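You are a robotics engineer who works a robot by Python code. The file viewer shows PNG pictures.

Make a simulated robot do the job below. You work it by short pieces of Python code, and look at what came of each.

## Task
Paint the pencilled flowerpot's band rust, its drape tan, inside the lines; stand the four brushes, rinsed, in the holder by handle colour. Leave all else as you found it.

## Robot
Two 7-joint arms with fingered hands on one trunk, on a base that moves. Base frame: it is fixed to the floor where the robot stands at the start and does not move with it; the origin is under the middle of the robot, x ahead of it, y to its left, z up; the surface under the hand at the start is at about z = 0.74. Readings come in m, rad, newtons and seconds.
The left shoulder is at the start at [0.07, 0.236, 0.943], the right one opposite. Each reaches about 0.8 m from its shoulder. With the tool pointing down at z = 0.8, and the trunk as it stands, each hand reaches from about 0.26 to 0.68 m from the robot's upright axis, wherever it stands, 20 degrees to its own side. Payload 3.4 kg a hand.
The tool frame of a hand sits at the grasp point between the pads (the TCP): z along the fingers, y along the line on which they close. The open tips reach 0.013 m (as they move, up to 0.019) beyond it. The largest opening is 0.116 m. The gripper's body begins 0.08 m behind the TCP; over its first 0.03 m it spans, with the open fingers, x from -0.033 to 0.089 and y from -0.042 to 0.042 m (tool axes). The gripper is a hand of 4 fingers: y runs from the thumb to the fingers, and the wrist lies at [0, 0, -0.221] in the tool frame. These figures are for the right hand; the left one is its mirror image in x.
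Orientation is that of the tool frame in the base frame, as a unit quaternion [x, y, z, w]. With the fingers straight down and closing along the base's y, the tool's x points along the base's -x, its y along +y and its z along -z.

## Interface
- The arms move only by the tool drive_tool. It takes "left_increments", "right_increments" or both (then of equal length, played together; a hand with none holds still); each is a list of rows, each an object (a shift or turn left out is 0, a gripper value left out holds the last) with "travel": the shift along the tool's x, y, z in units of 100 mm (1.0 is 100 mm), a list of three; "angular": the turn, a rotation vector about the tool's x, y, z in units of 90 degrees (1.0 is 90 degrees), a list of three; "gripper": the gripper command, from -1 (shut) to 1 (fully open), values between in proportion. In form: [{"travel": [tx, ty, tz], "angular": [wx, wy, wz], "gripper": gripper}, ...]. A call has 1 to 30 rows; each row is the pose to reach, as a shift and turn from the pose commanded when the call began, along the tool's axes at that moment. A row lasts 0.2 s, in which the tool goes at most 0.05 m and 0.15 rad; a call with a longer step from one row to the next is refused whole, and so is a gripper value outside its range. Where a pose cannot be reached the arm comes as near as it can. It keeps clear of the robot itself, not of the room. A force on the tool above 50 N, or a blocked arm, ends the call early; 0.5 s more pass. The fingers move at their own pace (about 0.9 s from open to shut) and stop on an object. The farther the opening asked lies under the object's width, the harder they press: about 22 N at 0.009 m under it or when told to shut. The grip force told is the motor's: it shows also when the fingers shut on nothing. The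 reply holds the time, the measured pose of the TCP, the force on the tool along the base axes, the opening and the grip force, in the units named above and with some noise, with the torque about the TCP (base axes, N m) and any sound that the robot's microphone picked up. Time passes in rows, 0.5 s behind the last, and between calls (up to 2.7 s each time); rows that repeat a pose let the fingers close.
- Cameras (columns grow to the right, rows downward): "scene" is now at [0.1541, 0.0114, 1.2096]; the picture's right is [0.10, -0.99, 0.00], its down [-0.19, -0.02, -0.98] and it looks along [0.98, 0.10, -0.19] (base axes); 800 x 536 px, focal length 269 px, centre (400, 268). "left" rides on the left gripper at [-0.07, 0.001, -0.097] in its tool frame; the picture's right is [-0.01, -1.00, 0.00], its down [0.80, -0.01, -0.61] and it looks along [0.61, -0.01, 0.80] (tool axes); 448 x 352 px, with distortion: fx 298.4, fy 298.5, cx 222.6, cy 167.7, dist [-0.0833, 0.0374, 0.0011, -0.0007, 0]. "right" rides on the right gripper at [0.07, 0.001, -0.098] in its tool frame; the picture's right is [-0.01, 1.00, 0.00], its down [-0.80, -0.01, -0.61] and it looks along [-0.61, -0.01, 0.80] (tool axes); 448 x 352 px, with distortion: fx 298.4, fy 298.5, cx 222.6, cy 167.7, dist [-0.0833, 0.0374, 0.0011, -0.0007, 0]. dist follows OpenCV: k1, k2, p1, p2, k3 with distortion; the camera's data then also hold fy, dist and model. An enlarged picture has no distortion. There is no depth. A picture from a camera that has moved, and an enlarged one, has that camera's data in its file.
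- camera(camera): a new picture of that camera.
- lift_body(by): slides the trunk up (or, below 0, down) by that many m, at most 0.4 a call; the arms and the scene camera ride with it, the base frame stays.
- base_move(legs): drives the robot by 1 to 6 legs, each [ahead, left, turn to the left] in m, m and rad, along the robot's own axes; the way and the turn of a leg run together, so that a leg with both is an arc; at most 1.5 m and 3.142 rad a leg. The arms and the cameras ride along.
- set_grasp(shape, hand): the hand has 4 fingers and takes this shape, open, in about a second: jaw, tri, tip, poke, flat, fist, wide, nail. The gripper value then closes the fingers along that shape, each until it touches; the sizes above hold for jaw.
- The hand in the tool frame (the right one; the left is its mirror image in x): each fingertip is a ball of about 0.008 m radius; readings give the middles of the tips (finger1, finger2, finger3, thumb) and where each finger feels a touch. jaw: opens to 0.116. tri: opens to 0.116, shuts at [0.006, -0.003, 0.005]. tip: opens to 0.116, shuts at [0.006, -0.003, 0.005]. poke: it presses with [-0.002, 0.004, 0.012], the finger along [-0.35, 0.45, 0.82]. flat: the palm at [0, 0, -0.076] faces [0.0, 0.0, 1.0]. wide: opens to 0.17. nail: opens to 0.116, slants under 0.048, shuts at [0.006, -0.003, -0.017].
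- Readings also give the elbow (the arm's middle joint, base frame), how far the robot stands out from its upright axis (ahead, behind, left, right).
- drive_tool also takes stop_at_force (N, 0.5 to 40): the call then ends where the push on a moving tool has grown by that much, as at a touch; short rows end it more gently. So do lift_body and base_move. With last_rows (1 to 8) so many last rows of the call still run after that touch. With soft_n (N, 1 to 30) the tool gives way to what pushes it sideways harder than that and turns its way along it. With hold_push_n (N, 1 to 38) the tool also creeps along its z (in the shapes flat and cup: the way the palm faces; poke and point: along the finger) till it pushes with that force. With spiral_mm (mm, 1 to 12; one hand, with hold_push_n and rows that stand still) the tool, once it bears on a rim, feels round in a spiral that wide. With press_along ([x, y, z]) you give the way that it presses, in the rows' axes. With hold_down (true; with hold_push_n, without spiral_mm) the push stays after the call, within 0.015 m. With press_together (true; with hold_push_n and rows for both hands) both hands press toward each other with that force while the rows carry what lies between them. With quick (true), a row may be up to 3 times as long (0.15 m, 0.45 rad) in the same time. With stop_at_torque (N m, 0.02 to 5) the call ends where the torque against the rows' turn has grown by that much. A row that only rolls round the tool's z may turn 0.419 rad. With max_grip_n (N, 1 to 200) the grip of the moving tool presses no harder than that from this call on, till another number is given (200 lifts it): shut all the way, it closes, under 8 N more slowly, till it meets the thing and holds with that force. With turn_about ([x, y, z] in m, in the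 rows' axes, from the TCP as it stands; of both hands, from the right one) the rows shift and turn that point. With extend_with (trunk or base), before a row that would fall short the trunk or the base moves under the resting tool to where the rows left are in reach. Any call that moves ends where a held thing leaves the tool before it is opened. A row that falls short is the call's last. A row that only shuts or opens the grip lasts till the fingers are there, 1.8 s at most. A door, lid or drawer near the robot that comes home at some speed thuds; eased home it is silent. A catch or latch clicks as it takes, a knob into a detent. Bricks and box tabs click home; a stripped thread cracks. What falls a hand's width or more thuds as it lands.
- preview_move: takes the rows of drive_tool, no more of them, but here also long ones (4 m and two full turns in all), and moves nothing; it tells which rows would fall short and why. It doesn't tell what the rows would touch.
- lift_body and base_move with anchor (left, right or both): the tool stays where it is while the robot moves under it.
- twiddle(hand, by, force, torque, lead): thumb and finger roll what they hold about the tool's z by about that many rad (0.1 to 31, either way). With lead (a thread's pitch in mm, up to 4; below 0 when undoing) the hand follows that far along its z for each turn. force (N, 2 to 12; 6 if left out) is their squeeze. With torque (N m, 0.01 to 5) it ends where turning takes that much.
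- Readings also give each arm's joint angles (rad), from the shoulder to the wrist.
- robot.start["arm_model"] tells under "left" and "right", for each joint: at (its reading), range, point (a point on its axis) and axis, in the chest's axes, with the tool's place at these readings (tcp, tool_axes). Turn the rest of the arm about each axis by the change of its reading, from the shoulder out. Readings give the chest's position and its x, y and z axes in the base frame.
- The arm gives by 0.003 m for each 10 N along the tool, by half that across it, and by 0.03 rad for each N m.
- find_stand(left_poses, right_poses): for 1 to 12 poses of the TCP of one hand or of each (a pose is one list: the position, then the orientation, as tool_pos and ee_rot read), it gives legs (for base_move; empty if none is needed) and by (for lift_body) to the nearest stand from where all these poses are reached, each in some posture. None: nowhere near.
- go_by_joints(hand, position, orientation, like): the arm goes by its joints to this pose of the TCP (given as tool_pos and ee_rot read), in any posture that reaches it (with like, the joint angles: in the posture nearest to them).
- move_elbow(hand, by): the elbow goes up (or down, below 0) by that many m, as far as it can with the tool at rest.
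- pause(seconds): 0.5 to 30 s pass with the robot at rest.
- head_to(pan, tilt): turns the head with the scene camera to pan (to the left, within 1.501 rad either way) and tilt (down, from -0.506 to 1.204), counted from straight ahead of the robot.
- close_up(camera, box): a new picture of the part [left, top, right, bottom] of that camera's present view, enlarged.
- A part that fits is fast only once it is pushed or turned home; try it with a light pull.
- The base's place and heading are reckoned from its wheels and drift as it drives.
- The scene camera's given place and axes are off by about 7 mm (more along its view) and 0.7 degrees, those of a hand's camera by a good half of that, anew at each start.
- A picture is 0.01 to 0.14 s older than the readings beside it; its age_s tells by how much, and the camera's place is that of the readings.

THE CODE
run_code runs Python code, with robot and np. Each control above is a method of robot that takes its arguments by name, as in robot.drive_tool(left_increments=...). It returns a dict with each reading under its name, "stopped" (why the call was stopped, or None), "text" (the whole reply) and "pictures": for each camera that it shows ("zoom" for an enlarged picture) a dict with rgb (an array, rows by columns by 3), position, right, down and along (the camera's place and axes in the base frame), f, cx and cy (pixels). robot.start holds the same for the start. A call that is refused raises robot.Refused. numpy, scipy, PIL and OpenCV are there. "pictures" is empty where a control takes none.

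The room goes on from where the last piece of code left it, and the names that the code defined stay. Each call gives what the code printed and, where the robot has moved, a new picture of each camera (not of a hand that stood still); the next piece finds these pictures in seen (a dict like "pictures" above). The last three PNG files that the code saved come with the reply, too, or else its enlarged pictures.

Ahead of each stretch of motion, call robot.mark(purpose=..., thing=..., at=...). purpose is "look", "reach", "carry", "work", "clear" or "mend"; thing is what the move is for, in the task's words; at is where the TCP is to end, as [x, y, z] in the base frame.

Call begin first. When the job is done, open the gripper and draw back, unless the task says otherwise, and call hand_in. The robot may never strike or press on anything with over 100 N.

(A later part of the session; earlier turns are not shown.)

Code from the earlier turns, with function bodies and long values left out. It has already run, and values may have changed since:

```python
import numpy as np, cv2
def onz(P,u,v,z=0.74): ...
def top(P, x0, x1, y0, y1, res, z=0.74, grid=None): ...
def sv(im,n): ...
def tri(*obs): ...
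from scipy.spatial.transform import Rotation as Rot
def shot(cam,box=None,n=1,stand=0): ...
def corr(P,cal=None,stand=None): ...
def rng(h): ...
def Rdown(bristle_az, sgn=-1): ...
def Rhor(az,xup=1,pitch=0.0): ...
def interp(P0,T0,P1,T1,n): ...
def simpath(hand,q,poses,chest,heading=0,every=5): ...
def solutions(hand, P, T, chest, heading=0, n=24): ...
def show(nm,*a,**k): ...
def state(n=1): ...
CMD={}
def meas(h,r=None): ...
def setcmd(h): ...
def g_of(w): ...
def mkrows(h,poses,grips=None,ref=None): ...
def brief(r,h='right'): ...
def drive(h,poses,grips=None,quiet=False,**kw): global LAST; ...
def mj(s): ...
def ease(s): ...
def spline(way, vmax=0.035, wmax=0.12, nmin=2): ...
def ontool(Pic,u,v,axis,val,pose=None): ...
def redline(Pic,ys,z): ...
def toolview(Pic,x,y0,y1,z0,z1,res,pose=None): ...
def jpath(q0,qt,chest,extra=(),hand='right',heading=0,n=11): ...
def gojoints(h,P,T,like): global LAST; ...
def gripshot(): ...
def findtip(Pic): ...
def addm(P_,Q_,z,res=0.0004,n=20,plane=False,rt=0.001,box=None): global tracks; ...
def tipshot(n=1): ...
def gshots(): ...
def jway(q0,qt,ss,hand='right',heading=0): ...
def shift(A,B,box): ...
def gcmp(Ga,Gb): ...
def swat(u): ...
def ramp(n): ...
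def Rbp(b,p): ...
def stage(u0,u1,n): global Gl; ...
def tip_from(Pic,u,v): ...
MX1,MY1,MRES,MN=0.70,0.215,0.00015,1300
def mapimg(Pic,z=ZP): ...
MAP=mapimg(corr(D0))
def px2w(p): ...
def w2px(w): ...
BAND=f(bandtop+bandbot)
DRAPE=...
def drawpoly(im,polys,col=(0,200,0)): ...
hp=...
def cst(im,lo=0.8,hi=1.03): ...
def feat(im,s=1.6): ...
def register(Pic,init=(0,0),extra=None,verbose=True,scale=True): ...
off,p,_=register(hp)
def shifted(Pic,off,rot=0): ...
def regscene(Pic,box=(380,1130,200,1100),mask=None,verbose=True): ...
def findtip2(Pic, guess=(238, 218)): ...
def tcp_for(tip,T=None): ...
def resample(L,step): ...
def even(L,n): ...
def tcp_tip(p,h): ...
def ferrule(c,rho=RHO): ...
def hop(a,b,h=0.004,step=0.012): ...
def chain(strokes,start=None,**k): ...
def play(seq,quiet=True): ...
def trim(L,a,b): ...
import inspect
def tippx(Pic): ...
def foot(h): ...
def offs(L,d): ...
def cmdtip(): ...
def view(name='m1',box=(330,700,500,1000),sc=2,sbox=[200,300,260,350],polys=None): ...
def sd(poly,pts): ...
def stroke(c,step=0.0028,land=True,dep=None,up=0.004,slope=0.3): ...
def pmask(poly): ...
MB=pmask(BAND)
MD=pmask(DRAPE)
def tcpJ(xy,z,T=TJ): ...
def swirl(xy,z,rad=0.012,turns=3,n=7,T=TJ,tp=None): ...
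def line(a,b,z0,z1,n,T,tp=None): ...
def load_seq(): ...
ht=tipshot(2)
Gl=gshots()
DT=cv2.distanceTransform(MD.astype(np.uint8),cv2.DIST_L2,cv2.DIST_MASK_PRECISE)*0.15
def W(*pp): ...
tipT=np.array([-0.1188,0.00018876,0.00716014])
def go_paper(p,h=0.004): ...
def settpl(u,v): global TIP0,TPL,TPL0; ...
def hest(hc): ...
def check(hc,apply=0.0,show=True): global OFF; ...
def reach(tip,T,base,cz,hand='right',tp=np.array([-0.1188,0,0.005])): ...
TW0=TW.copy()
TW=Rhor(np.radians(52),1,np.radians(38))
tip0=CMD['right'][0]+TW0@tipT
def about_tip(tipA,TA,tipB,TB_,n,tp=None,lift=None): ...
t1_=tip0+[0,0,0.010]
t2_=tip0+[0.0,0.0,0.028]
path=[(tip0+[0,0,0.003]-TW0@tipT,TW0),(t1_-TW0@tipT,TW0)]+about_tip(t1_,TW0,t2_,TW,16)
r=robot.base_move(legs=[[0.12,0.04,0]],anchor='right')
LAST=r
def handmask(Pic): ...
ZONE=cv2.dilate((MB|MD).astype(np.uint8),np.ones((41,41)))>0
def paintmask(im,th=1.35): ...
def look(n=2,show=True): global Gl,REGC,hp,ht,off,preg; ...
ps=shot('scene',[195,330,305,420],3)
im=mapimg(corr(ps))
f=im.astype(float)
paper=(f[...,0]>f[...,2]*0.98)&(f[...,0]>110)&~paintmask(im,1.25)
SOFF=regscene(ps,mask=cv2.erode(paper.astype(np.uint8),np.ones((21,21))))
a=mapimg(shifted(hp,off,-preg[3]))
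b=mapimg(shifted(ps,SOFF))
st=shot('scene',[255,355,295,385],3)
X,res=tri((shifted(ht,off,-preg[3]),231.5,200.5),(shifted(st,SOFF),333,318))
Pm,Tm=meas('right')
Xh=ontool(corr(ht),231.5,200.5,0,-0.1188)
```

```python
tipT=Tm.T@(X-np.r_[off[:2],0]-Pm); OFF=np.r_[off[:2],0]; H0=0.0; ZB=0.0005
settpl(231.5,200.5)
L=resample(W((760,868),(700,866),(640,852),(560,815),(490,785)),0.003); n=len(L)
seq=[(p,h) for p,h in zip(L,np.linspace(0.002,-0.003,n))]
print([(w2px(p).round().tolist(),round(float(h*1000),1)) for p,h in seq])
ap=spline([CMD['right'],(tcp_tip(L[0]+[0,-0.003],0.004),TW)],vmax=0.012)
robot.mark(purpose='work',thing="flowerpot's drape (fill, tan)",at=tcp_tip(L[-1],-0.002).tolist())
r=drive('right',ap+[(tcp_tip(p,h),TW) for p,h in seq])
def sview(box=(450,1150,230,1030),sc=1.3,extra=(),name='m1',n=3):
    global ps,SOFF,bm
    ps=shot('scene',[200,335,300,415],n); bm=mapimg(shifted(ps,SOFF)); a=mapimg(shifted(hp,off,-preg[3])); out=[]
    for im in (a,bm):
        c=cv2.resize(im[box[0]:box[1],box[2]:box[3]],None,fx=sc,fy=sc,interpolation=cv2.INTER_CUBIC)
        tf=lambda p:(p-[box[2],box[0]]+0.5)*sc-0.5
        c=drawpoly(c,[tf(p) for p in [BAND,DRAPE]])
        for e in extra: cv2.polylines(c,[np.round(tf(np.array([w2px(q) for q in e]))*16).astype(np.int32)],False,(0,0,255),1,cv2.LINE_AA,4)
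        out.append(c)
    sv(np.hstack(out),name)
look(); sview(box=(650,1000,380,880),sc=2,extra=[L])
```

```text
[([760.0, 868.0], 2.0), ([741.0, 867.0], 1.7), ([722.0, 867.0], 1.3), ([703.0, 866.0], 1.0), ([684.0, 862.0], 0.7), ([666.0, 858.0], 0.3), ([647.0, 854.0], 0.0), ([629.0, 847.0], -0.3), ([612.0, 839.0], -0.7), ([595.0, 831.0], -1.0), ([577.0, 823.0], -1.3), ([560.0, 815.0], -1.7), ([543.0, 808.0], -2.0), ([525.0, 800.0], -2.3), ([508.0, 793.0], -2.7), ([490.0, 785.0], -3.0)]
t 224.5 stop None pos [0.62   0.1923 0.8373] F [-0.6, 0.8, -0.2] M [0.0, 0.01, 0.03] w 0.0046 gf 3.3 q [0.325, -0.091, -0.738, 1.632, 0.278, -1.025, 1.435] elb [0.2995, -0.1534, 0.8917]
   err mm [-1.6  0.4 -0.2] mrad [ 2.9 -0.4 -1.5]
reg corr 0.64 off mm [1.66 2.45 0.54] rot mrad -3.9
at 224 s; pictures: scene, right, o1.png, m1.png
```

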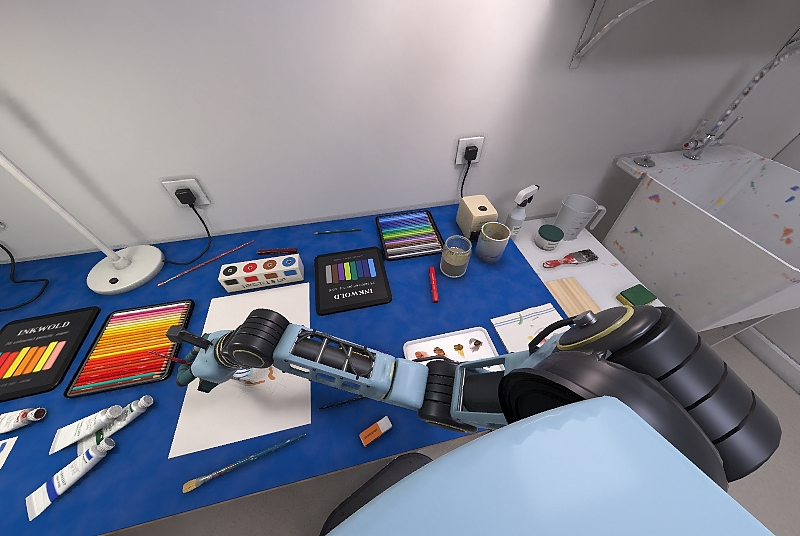

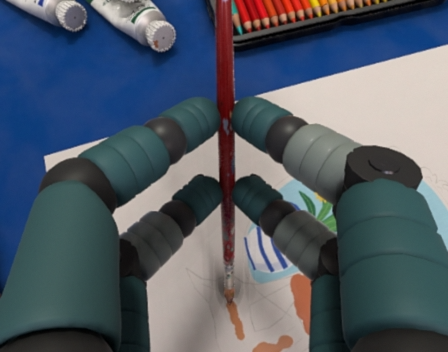

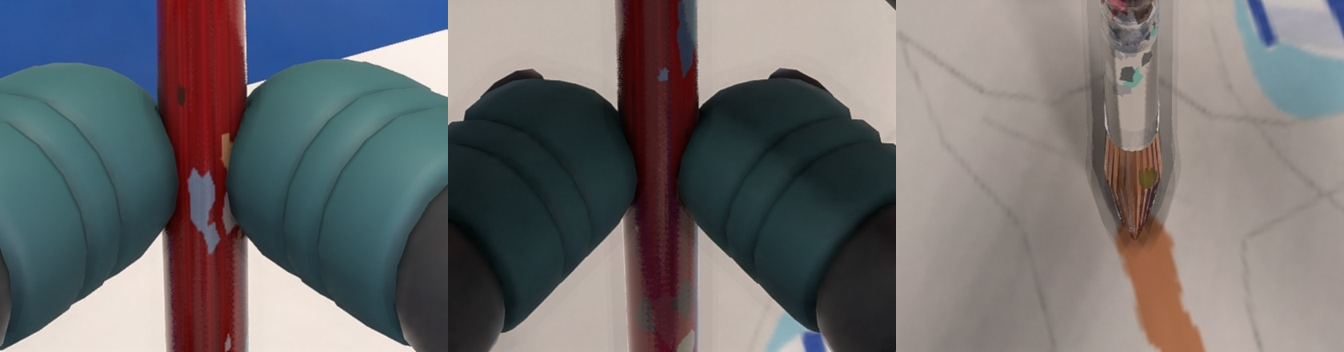

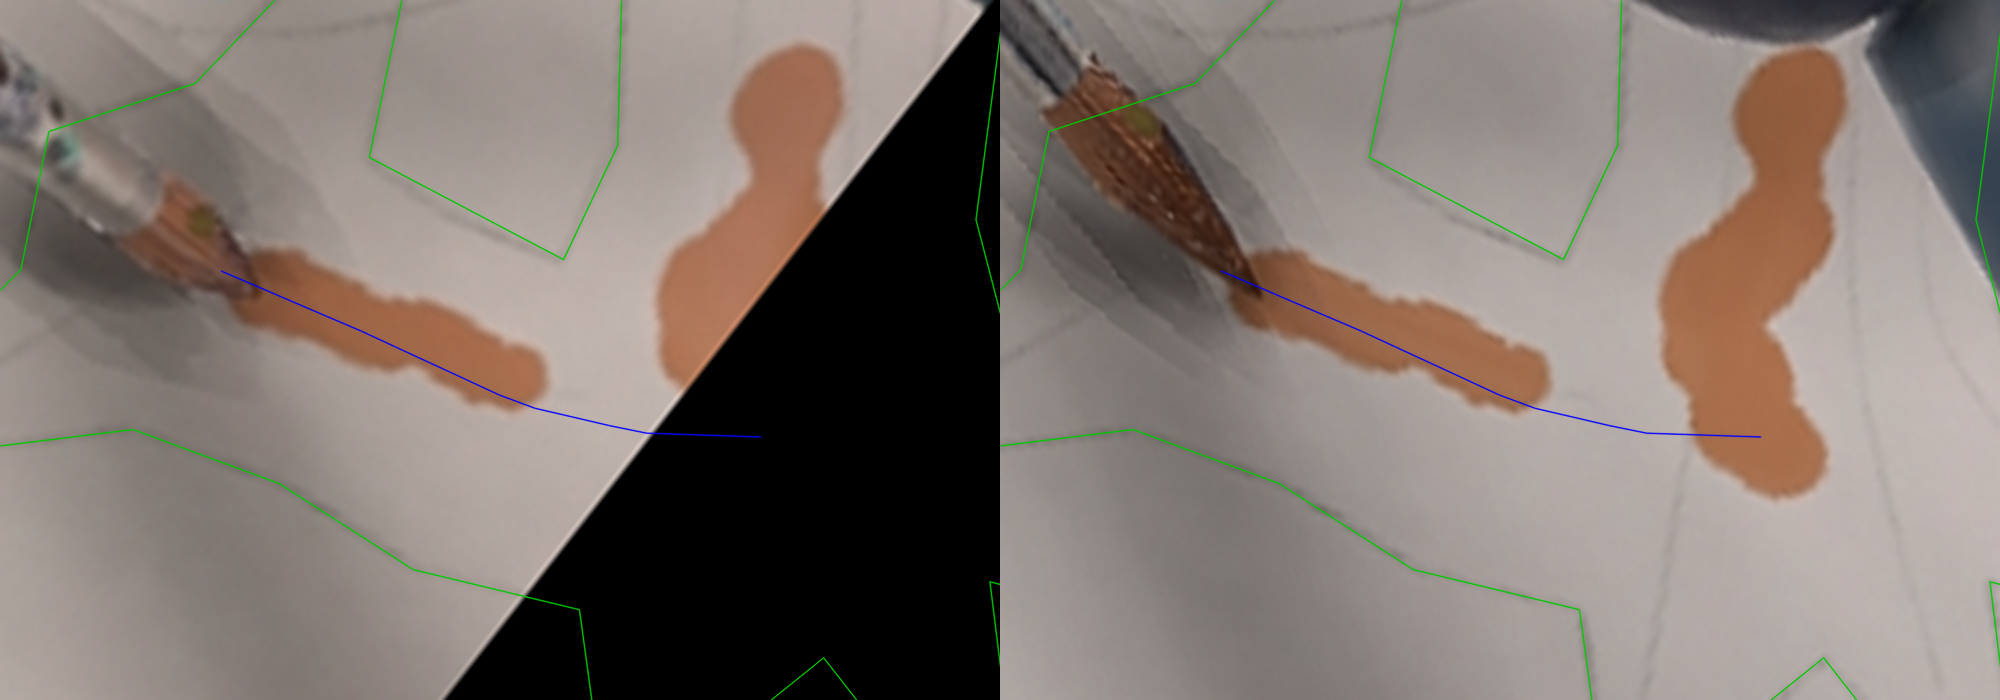

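```python
AZ=np.array([np.cos(np.radians(52)),np.sin(np.radians(52))])
def tcp_c(p,h):  # p: where the paint is to go
    return tcp_tip(np.asarray(p)[:2]+AZ*(1.15*max(0,-h)-0.0008),h)
def loops(k,spur,eps=1.6):
    cs,_=cv2.findContours((DT>k).astype(np.uint8),cv2.RETR_LIST,cv2.CHAIN_APPROX_NONE); out=[]
    for c in cs:
        if len(c)<12: continue
        v=cv2.approxPolyDP(c,eps,True)[:,0].astype(float); n=len(v); o=[]
        for i in range(n):
            a=v[i-1]-v[i]; b_=v[(i+1)%n]-v[i]; a/=np.linalg.norm(a); b_/=np.linalg.norm(b_); ang=np.arccos(np.clip(a@b_,-1,1))
            d=-(a+b_); d/=np.linalg.norm(d)+1e-9; t=v[i]+d*4
            if ang<np.radians(105) and DT[int(t[1]),int(t[0])]<k:
                q=v[i].copy()
                for _ in range(200):   # walk down the ridge
                    c_=[q+np.array([[np.cos(x),-np.sin(x)],[np.sin(x),np.cos(x)]])@d*2 for x in np.linspace(-0.5,0.5,11)]
                    from scipy.ndimage import map_coordinates
                    val=map_coordinates(DT,np.array(c_).T[::-1],order=1); j=int(np.argmax(val))
                    if val[j]<k-spur: break
                    q=c_[j]
                o+=[v[i],q,v[i]] if np.linalg.norm(q-v[i])>12 else [q]
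            else: o.append(v[i])
        out.append(np.array(o))
    return out
def simulate(paths,r):
    m=np.zeros((MN,MN),np.uint8)
    for P_,rr in zip(paths,r): cv2.polylines(m,[np.round(P_).astype(np.int32)],False,1,int(round(2*rr/0.15)))
    return m>0
L11=loops(11.0,1.3);L15=loops(15.0,1.3);L18=loops(18.3,0.5);L7=loops(7.1,1.4);L3=loops(3.2,0.9)
print([len(x) for x in (L18,L15,L11,L7,L3)])
al=[np.vstack([l,l[:1]]) for l in L18+L15+L11+L7+L3]
m=simulate(al,[3.0]*(len(al)-1)+[2.75]); print('cov',(m&MD).sum()/MD.sum(),'out',(m&~MD).sum()*0.0225,[round(np.linalg.norm(np.diff(l,axis=0),axis=1).sum()*0.15) for l in al])
v=MAP.copy(); v[m]=(v[m]*0.6+np.array([200,130,70])*0.4).astype(np.uint8); v=drawpoly(drawpoly(v,[DRAPE]),al,(0,0,255))
for l in L11+L7+L3+L15:
    for i,p in enumerate(l): cv2.putText(v,str(i),(int(p[0])+2,int(p[1])),cv2.FONT_HERSHEY_SIMPLEX,0.3,(0,0,0),1)
sv(cv2.resize(v[450:1150,230:1030],None,fx=1.8,fy=1.8),'m2')
```

```text
[1, 1, 1, 1, 1]
cov 0.9607669180344028 out 23.2425 [12, 65, 191, 278, 387]
at 224 s; pictures: m2.png
```

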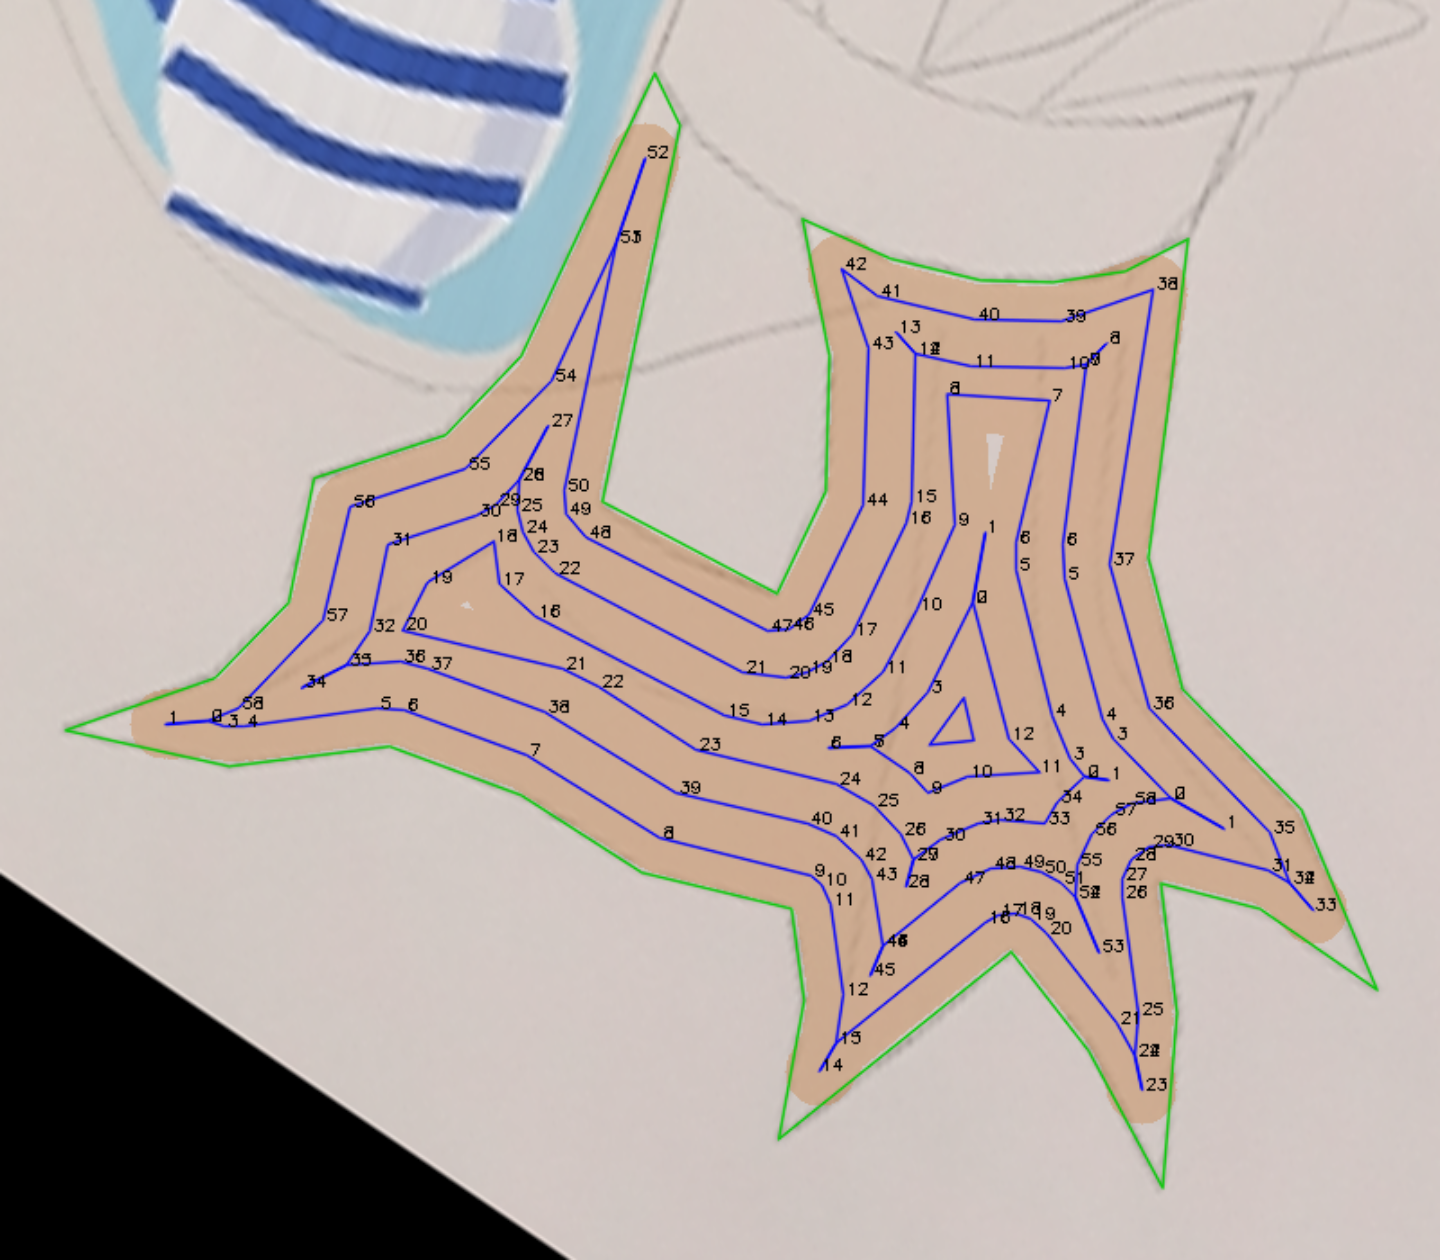

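```python
def rows(Ppx,step,h):
    Pw=W(*Ppx); out=[]; keep=[0]
    # keep sharp corners as rows, spread the rest evenly
    for i in range(1,len(Pw)-1):
        a=Pw[i]-Pw[i-1]; b_=Pw[i+1]-Pw[i]
        if a@b_<np.cos(np.radians(50))*np.linalg.norm(a)*np.linalg.norm(b_): keep.append(i)
    keep.append(len(Pw)-1)
    for i,j in zip(keep[:-1],keep[1:]): out+=[(p,h) for p in resample(Pw[i:j+1],step)[1:]]
    return out
def play(seq,quiet=True):
    for i in range(0,len(seq),30):
        r=drive('right',[(tcp_c(p,h),TW) for p,h in seq[i:i+30]],quiet=quiet and i+30<len(seq))
        if r['stopped']: print('STOPPED',r['stopped']); return False
    return True
a11,a15,a7,a3=L11[0],L15[0],L7[0],L3[0]
P1=np.vstack([[(505,795)],a11[[18,19,20,21,22,23,24,25,26,28,30,31,32,33,1,3,4,5,6,7,8,9,10,11,12,13,14,15]]])
s=rows(P1,0.004,-0.003); print(len(s))
robot.mark(purpose='work',thing="flowerpot's drape (inner fill, tan)",at=tcp_c(*s[-1]).tolist())
play(s); look(); sview(extra=[W(*P1)])
```

```text
46
t 234.5 stop None pos [0.6139 0.1738 0.8366] F [-0.4, 0.9, 1.5] M [-0.01, 0.02, 0.0] w 0.0043 gf 2.5 q [0.283, -0.038, -0.721, 1.714, 0.3, -1.044, 1.422] elb [0.2909, -0.1659, 0.8879]
   err mm [ 0.   1.1 -0.9] mrad [ 3.7  2.  -0.3]
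reg corr 0.60 off mm [1.55 3.08 0.33] rot mrad -1.7
at 234 s; pictures: scene, right, o1.png
```

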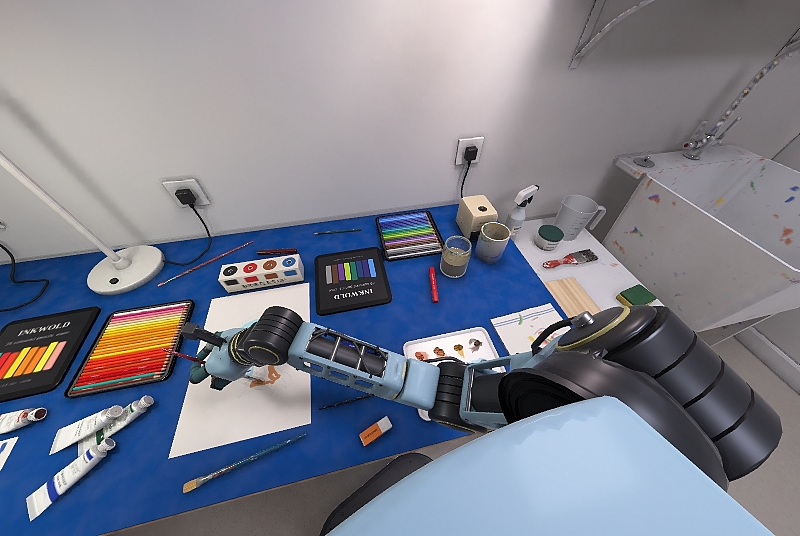

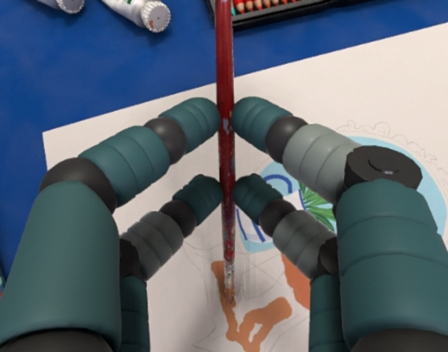

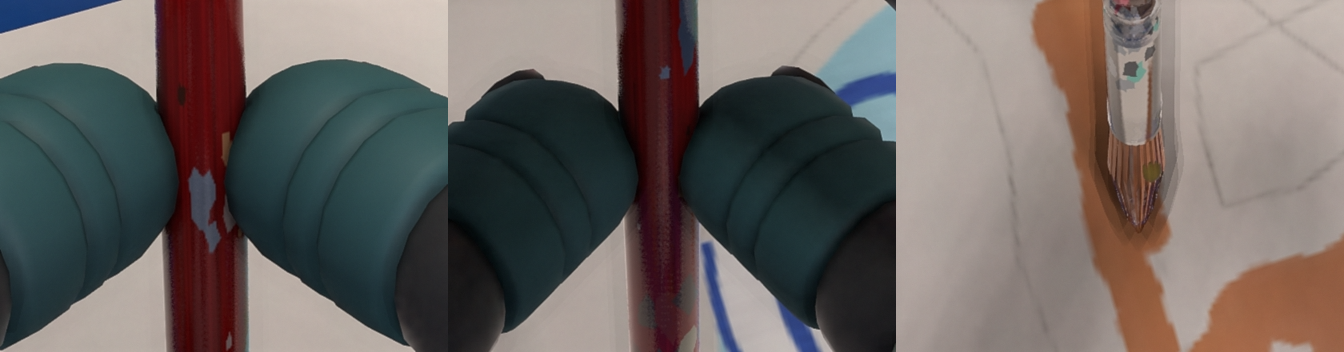

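```python
sview(sc=1.2,extra=[W(*P1)])
```

```text
at 234 s; pictures: m1.png
```

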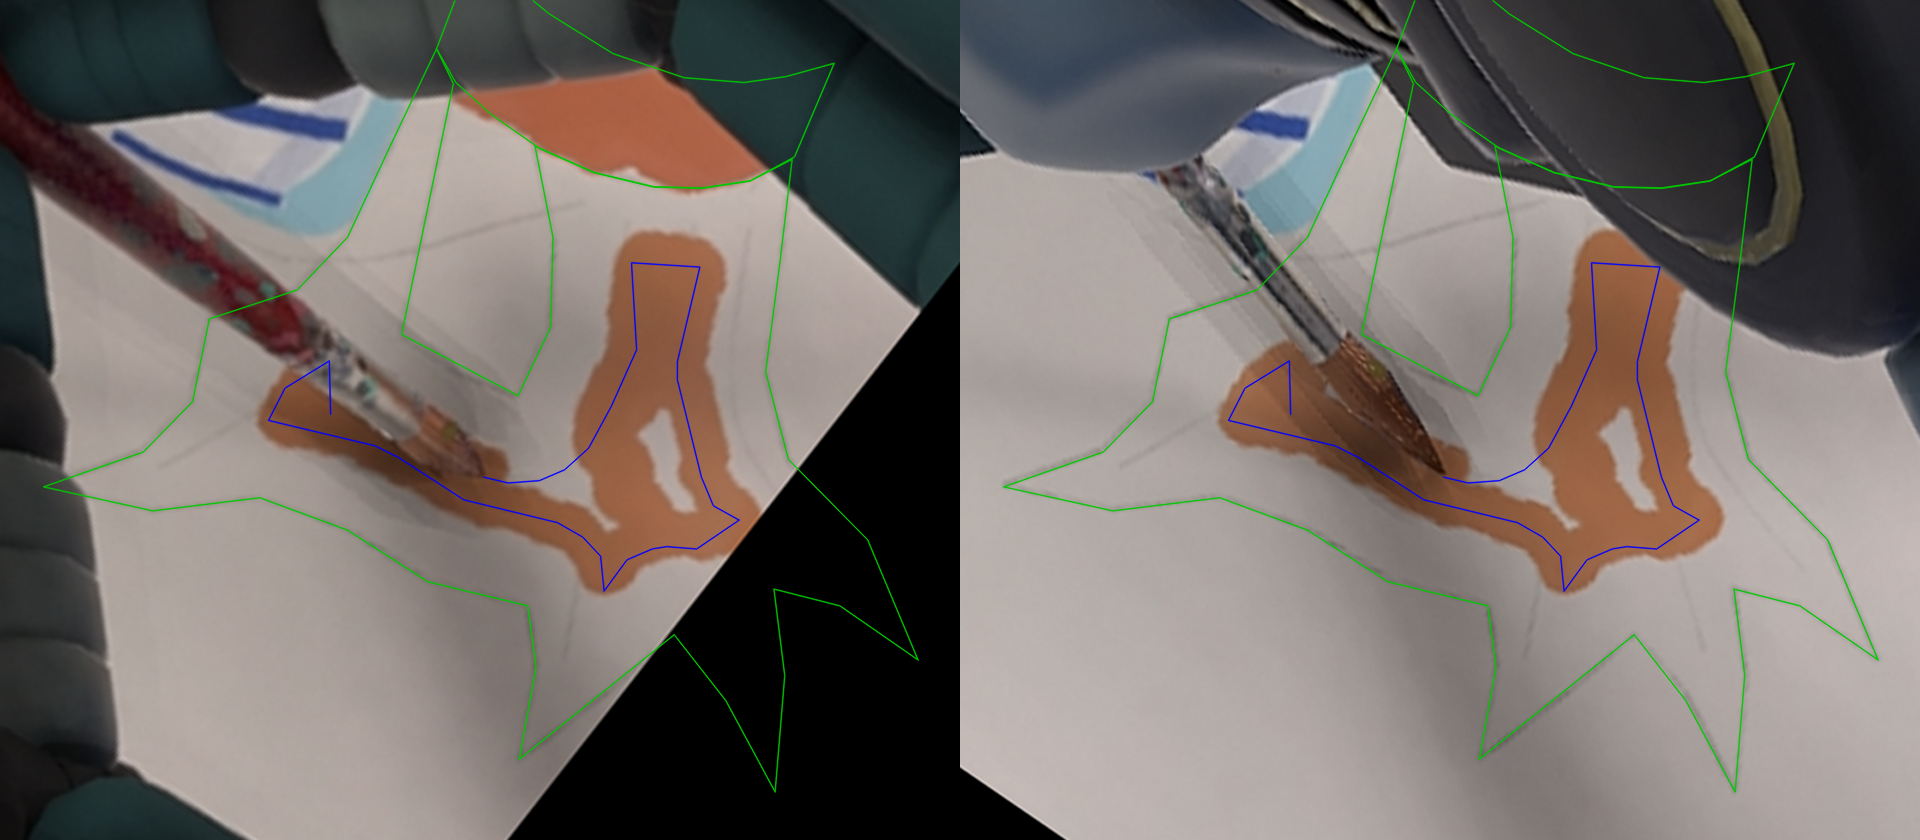

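```python
TP=Rhor(np.radians(60),1,np.radians(28)); TAN=np.array([0.4055,-0.2395])
def tipto(xy,z,T): return np.r_[xy,z]-OFF*[1,1,0]-T@tipT
def to_palette():
    P0,T0=CMD['right']; t0=P0+T0@tipT+OFF*[1,1,0]
    up=[(P0+[0,0,0.002]-np.r_[AZ*0.002,0],T0)]
    way=[up[0],(tipto(t0[:2]+[-0.008,-0.012],0.762,T0),T0),(tipto([0.47,-0.11],0.785,Rhor(np.radians(57),1,np.radians(31))),Rhor(np.radians(57),1,np.radians(31))),(tipto(TAN+[0.008,0.016],0.768,TP),TP),(tipto(TAN,0.752,TP),TP)]
    return up+spline(way,vmax=0.034,wmax=0.05)
def dip():
    o=[(tipto(TAN,0.7462,TP),TP)]
    for i in range(1,9):
        a=2*np.pi*i/6; r_=0.0028*min(1,i/2,(8-i)/1.5); o.append((tipto(TAN+r_*np.array([np.cos(a),np.sin(a)]),0.7458,TP),TP))
    return o
path=to_palette()+dip(); r=robot.preview_move(right_increments=mkrows('right',path)); print(len(path),r['text'][:300])
if 'every row' in r['text']:
    robot.mark(purpose='work',thing='reload the red brush with tan paint',at=path[-1][0].tolist())
    r=drive('right',path); Gl=gshots(); sv(np.hstack([g['rgb'] for g in Gl]),'o1'); sv(shot('scene',[400,325,480,385],1)['rgb'],'s1')
```

```text
25 every row is in reach
right fingertips at the last pose, as now bent (base frame): [[0.442, -0.193, 0.87], [0.434, -0.208, 0.836], [0.418, -0.199, 0.836], [0.425, -0.183, 0.87]]
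t 238.4 stop stopped in row 18 (right hand): the held thing left the tool; the commanded pose is now the measured one pos [ 0.4251 -0.1997  0.8585] F [0.2, 0.7, 0.4] M [-0.01, -0.04, -0.04] w 0.0 gf 3.3 q [-0.923, 0.508, 0.59, 2.325, 1.787, -1.129, 0.251] elb [0.0229, -0.3409, 0.9856]
   err mm [-2.8  0.1  2.7] mrad [ 3.2  2.7 -1.6]
at 239 s; pictures: scene, right, o1.png, s1.png
```

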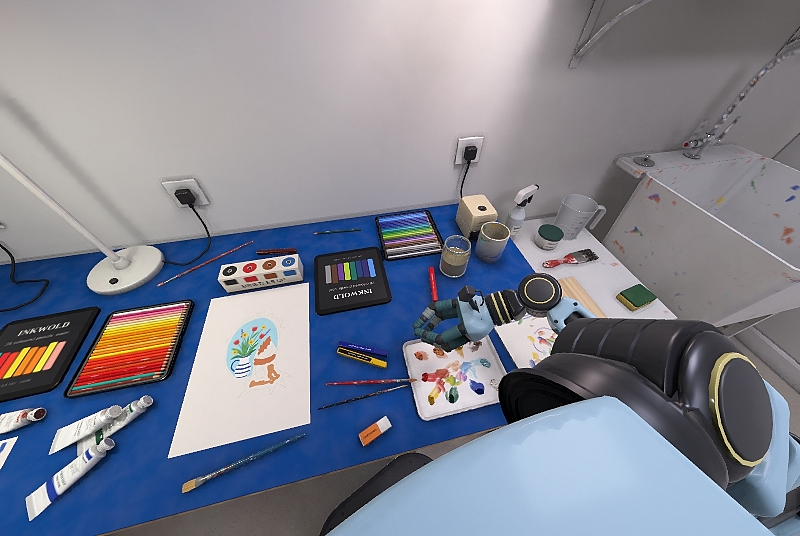

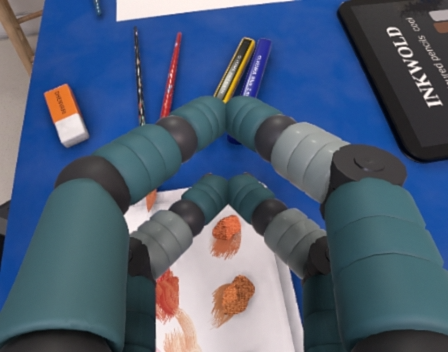

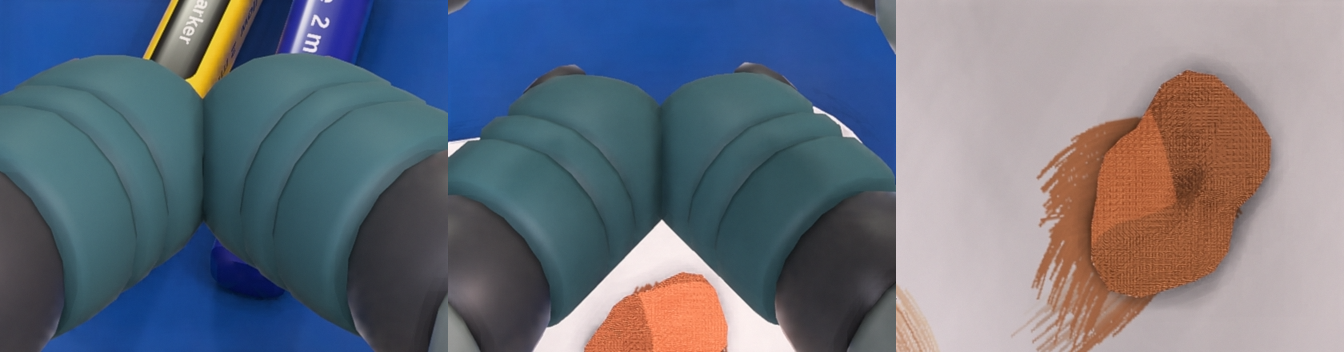

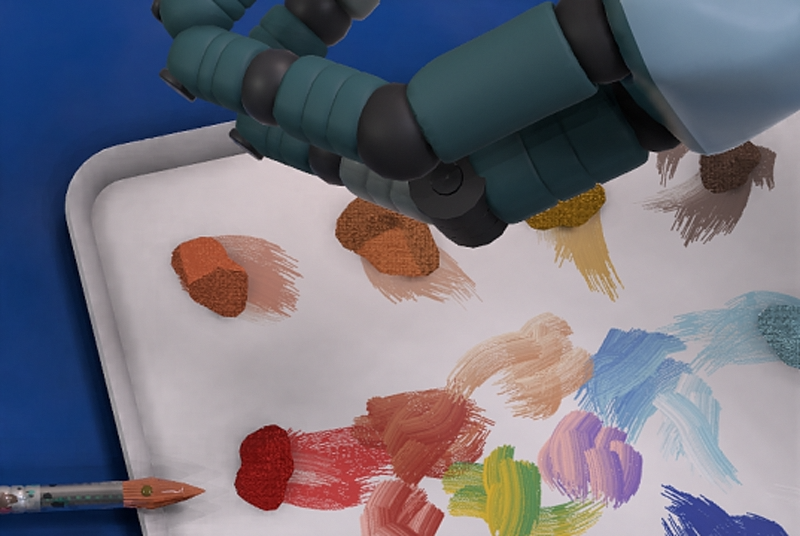

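```python
print([l for l in LAST['text'].split('\n') if 'sound' in l or 'stop' in l])
sA_=shot('scene',[310,335,440,422],3); sv(sA_['rgb'],'s1')
hA=shot('right',[100,20,260,230],2); sv(cv2.resize(hA['rgb'],None,fx=2,fy=2),'s2')
tp_=top(shifted(sA_,SOFF),0.33,0.55,-0.26,0.08,0.00025,0.745); sv(tp_,'m1'); print(tp_.shape,hA['rgb'].shape)
```

```text
['stopped in row 18 (right hand): the held thing left the tool; the commanded pose is now the measured one']
(881, 1360, 3) (352, 448, 3)
at 239 s; pictures: s1.png, s2.png, m1.png
```

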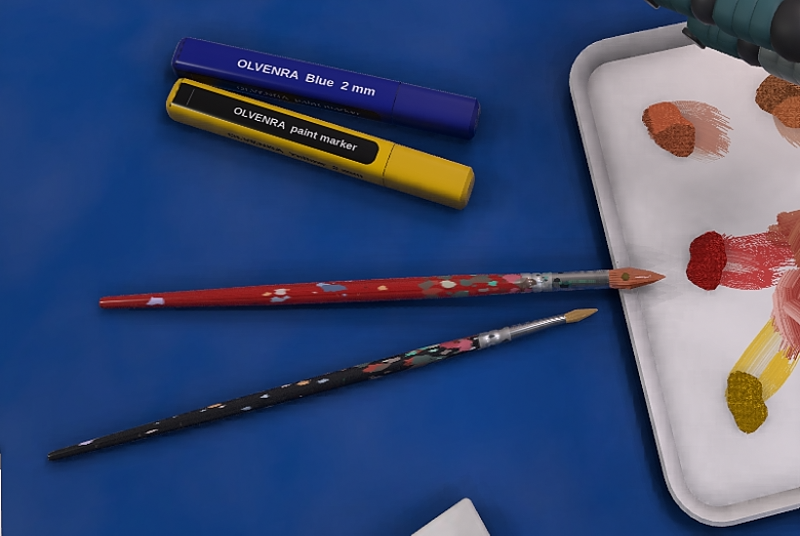

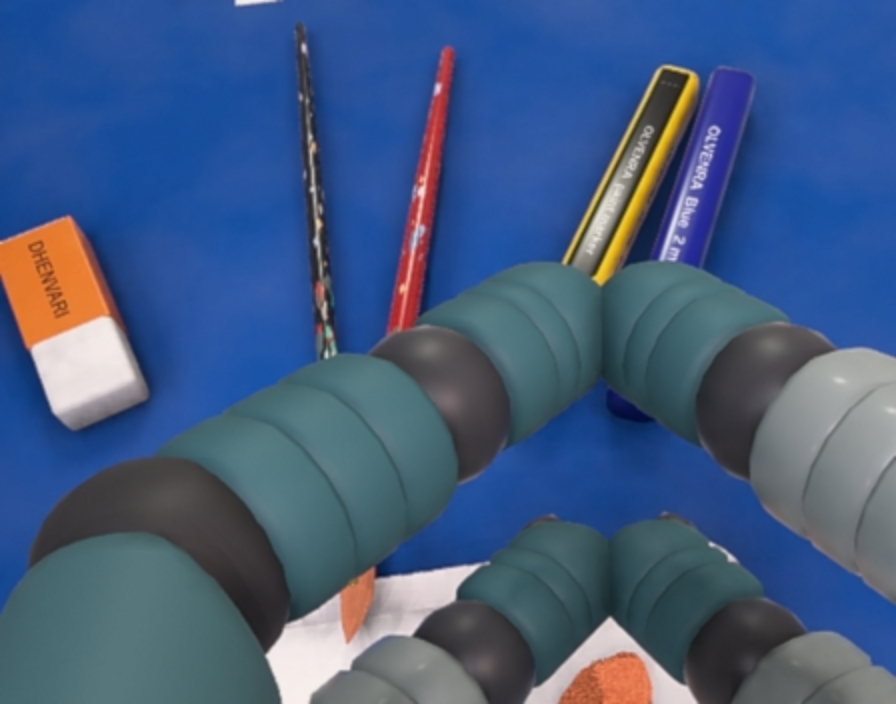

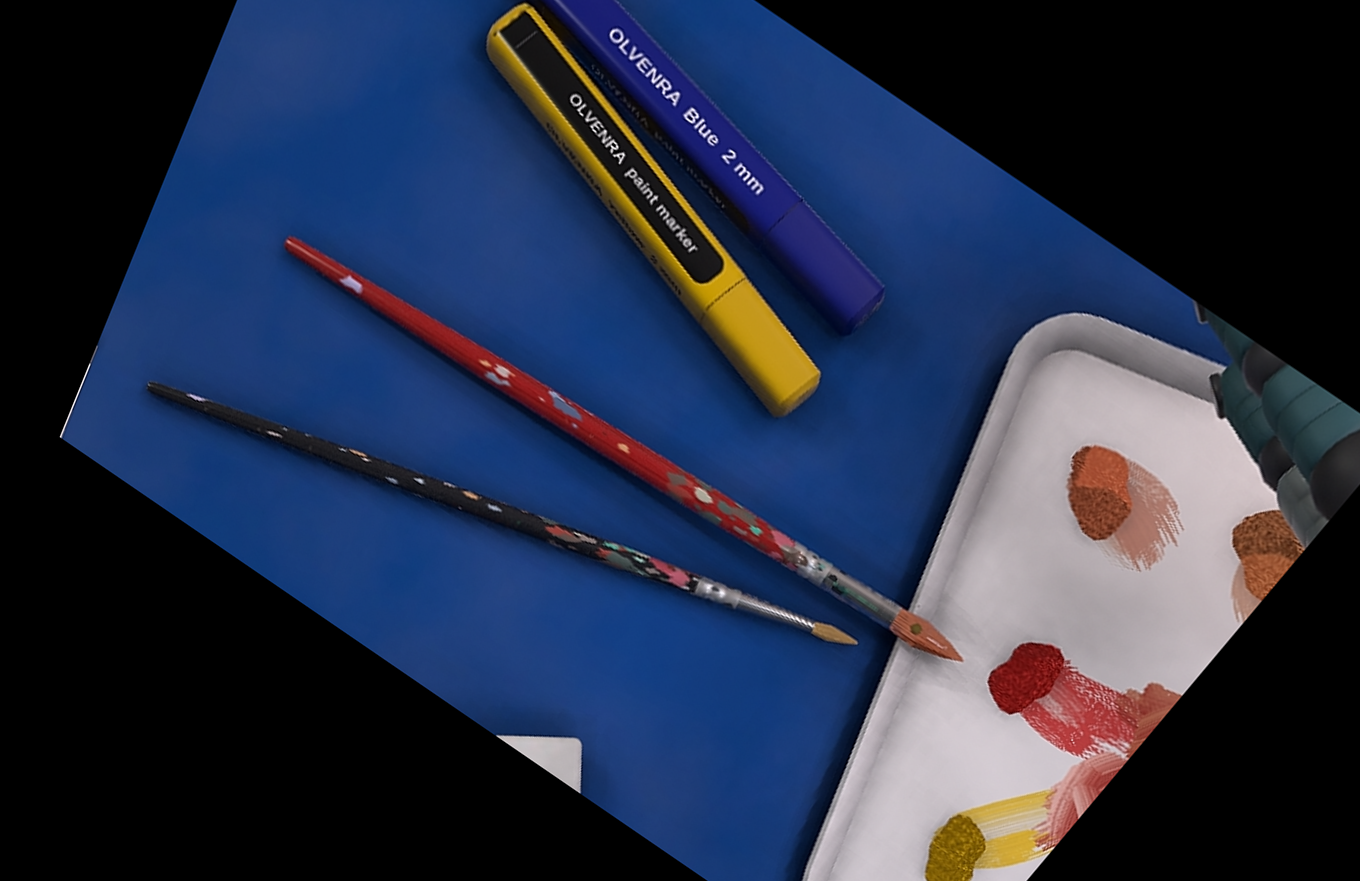

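```python
C=shifted(sA_,SOFF); H=shifted(hA,np.r_[off[:2],0])
print('end',tri((C,99,302),(H,448/2,47/2)),'tip',tri((C,665,277),(H,348/2,643/2)),'black end',tri((C,48,457),(H,300/2,24/2)))
names=['h1','h2','h3','hh','hh2','a1','a2','a3','a4','b1','b2','b3','b4','c1','c1t','g0_','g1_','ga','gb','gc','b5','e1','e2','e3']
tiles=[]
for nme in names:
    im=globals()[nme]['rgb']; im=cv2.resize(im,(330,250)).copy(); cv2.putText(im,nme,(5,20),cv2.FONT_HERSHEY_SIMPLEX,0.7,(255,255,0),2); tiles.append(im)
sv(np.vstack([np.hstack(tiles[i:i+6]) for i in range(0,24,6)]),'m2')
```

```text
end (array([0.4912, 0.0086, 0.7433]), [0.0006, 0.0006]) tip (array([ 0.3828, -0.158 ,  0.7543]), [0.0004, 0.0004]) black end (array([0.455 , 0.0434, 0.7428]), [0.0006, 0.0006])
Traceback (most recent call last):
  File "code134", line 6, in <module>
    im=globals()[nme]['rgb']; im=cv2.resize(im,(330,250)).copy(); cv2.putText(im,nme,(5,20),cv2.FONT_HERSHEY_SIMPLEX,0.7,(255,255,0),2); tiles.append(im)
       ~~~~~~~~~~~~~~^^^^^^^
IndexError: only integers, slices (`:`), ellipsis (`...`), numpy.newaxis (`None`) and integer or boolean arrays are valid indices
at 239 s; pictures: none, as the robot has not moved
```

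```python
names=[k for k,v in globals().items() if isinstance(v,dict) and 'rgb' in v and v.get('cam')=='right'][:30]
tiles=[]
for nme in names:
    im=globals()[nme]['rgb']; im=cv2.resize(im,(330,260)).copy(); cv2.putText(im,nme,(5,20),cv2.FONT_HERSHEY_SIMPLEX,0.7,(255,255,0),2); tiles.append(im)
while len(tiles)%6: tiles.append(np.zeros_like(tiles[0]))
sv(np.vstack([np.hstack(tiles[i:i+6]) for i in range(0,len(tiles),6)]),'m2')
import traceback,linecache
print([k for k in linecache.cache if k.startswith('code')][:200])
```

```text
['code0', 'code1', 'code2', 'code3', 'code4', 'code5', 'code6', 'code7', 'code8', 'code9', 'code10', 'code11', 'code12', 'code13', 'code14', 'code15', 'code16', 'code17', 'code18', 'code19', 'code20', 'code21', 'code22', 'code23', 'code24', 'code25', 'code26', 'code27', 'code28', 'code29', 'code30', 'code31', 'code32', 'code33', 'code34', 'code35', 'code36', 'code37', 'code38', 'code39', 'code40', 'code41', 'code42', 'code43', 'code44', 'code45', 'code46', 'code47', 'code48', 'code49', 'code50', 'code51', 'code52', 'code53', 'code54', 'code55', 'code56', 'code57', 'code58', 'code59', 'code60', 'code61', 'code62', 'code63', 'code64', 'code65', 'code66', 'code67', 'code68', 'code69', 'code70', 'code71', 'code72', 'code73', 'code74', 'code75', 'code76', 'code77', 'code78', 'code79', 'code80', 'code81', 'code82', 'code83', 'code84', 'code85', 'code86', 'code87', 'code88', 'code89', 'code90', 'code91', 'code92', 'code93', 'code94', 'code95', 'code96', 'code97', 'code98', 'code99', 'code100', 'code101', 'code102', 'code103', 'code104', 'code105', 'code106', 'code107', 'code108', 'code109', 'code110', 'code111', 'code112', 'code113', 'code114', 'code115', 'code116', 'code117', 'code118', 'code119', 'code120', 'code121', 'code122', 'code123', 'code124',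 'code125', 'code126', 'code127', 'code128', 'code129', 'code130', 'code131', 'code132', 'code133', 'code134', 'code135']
at 239 s; pictures: m2.png
```

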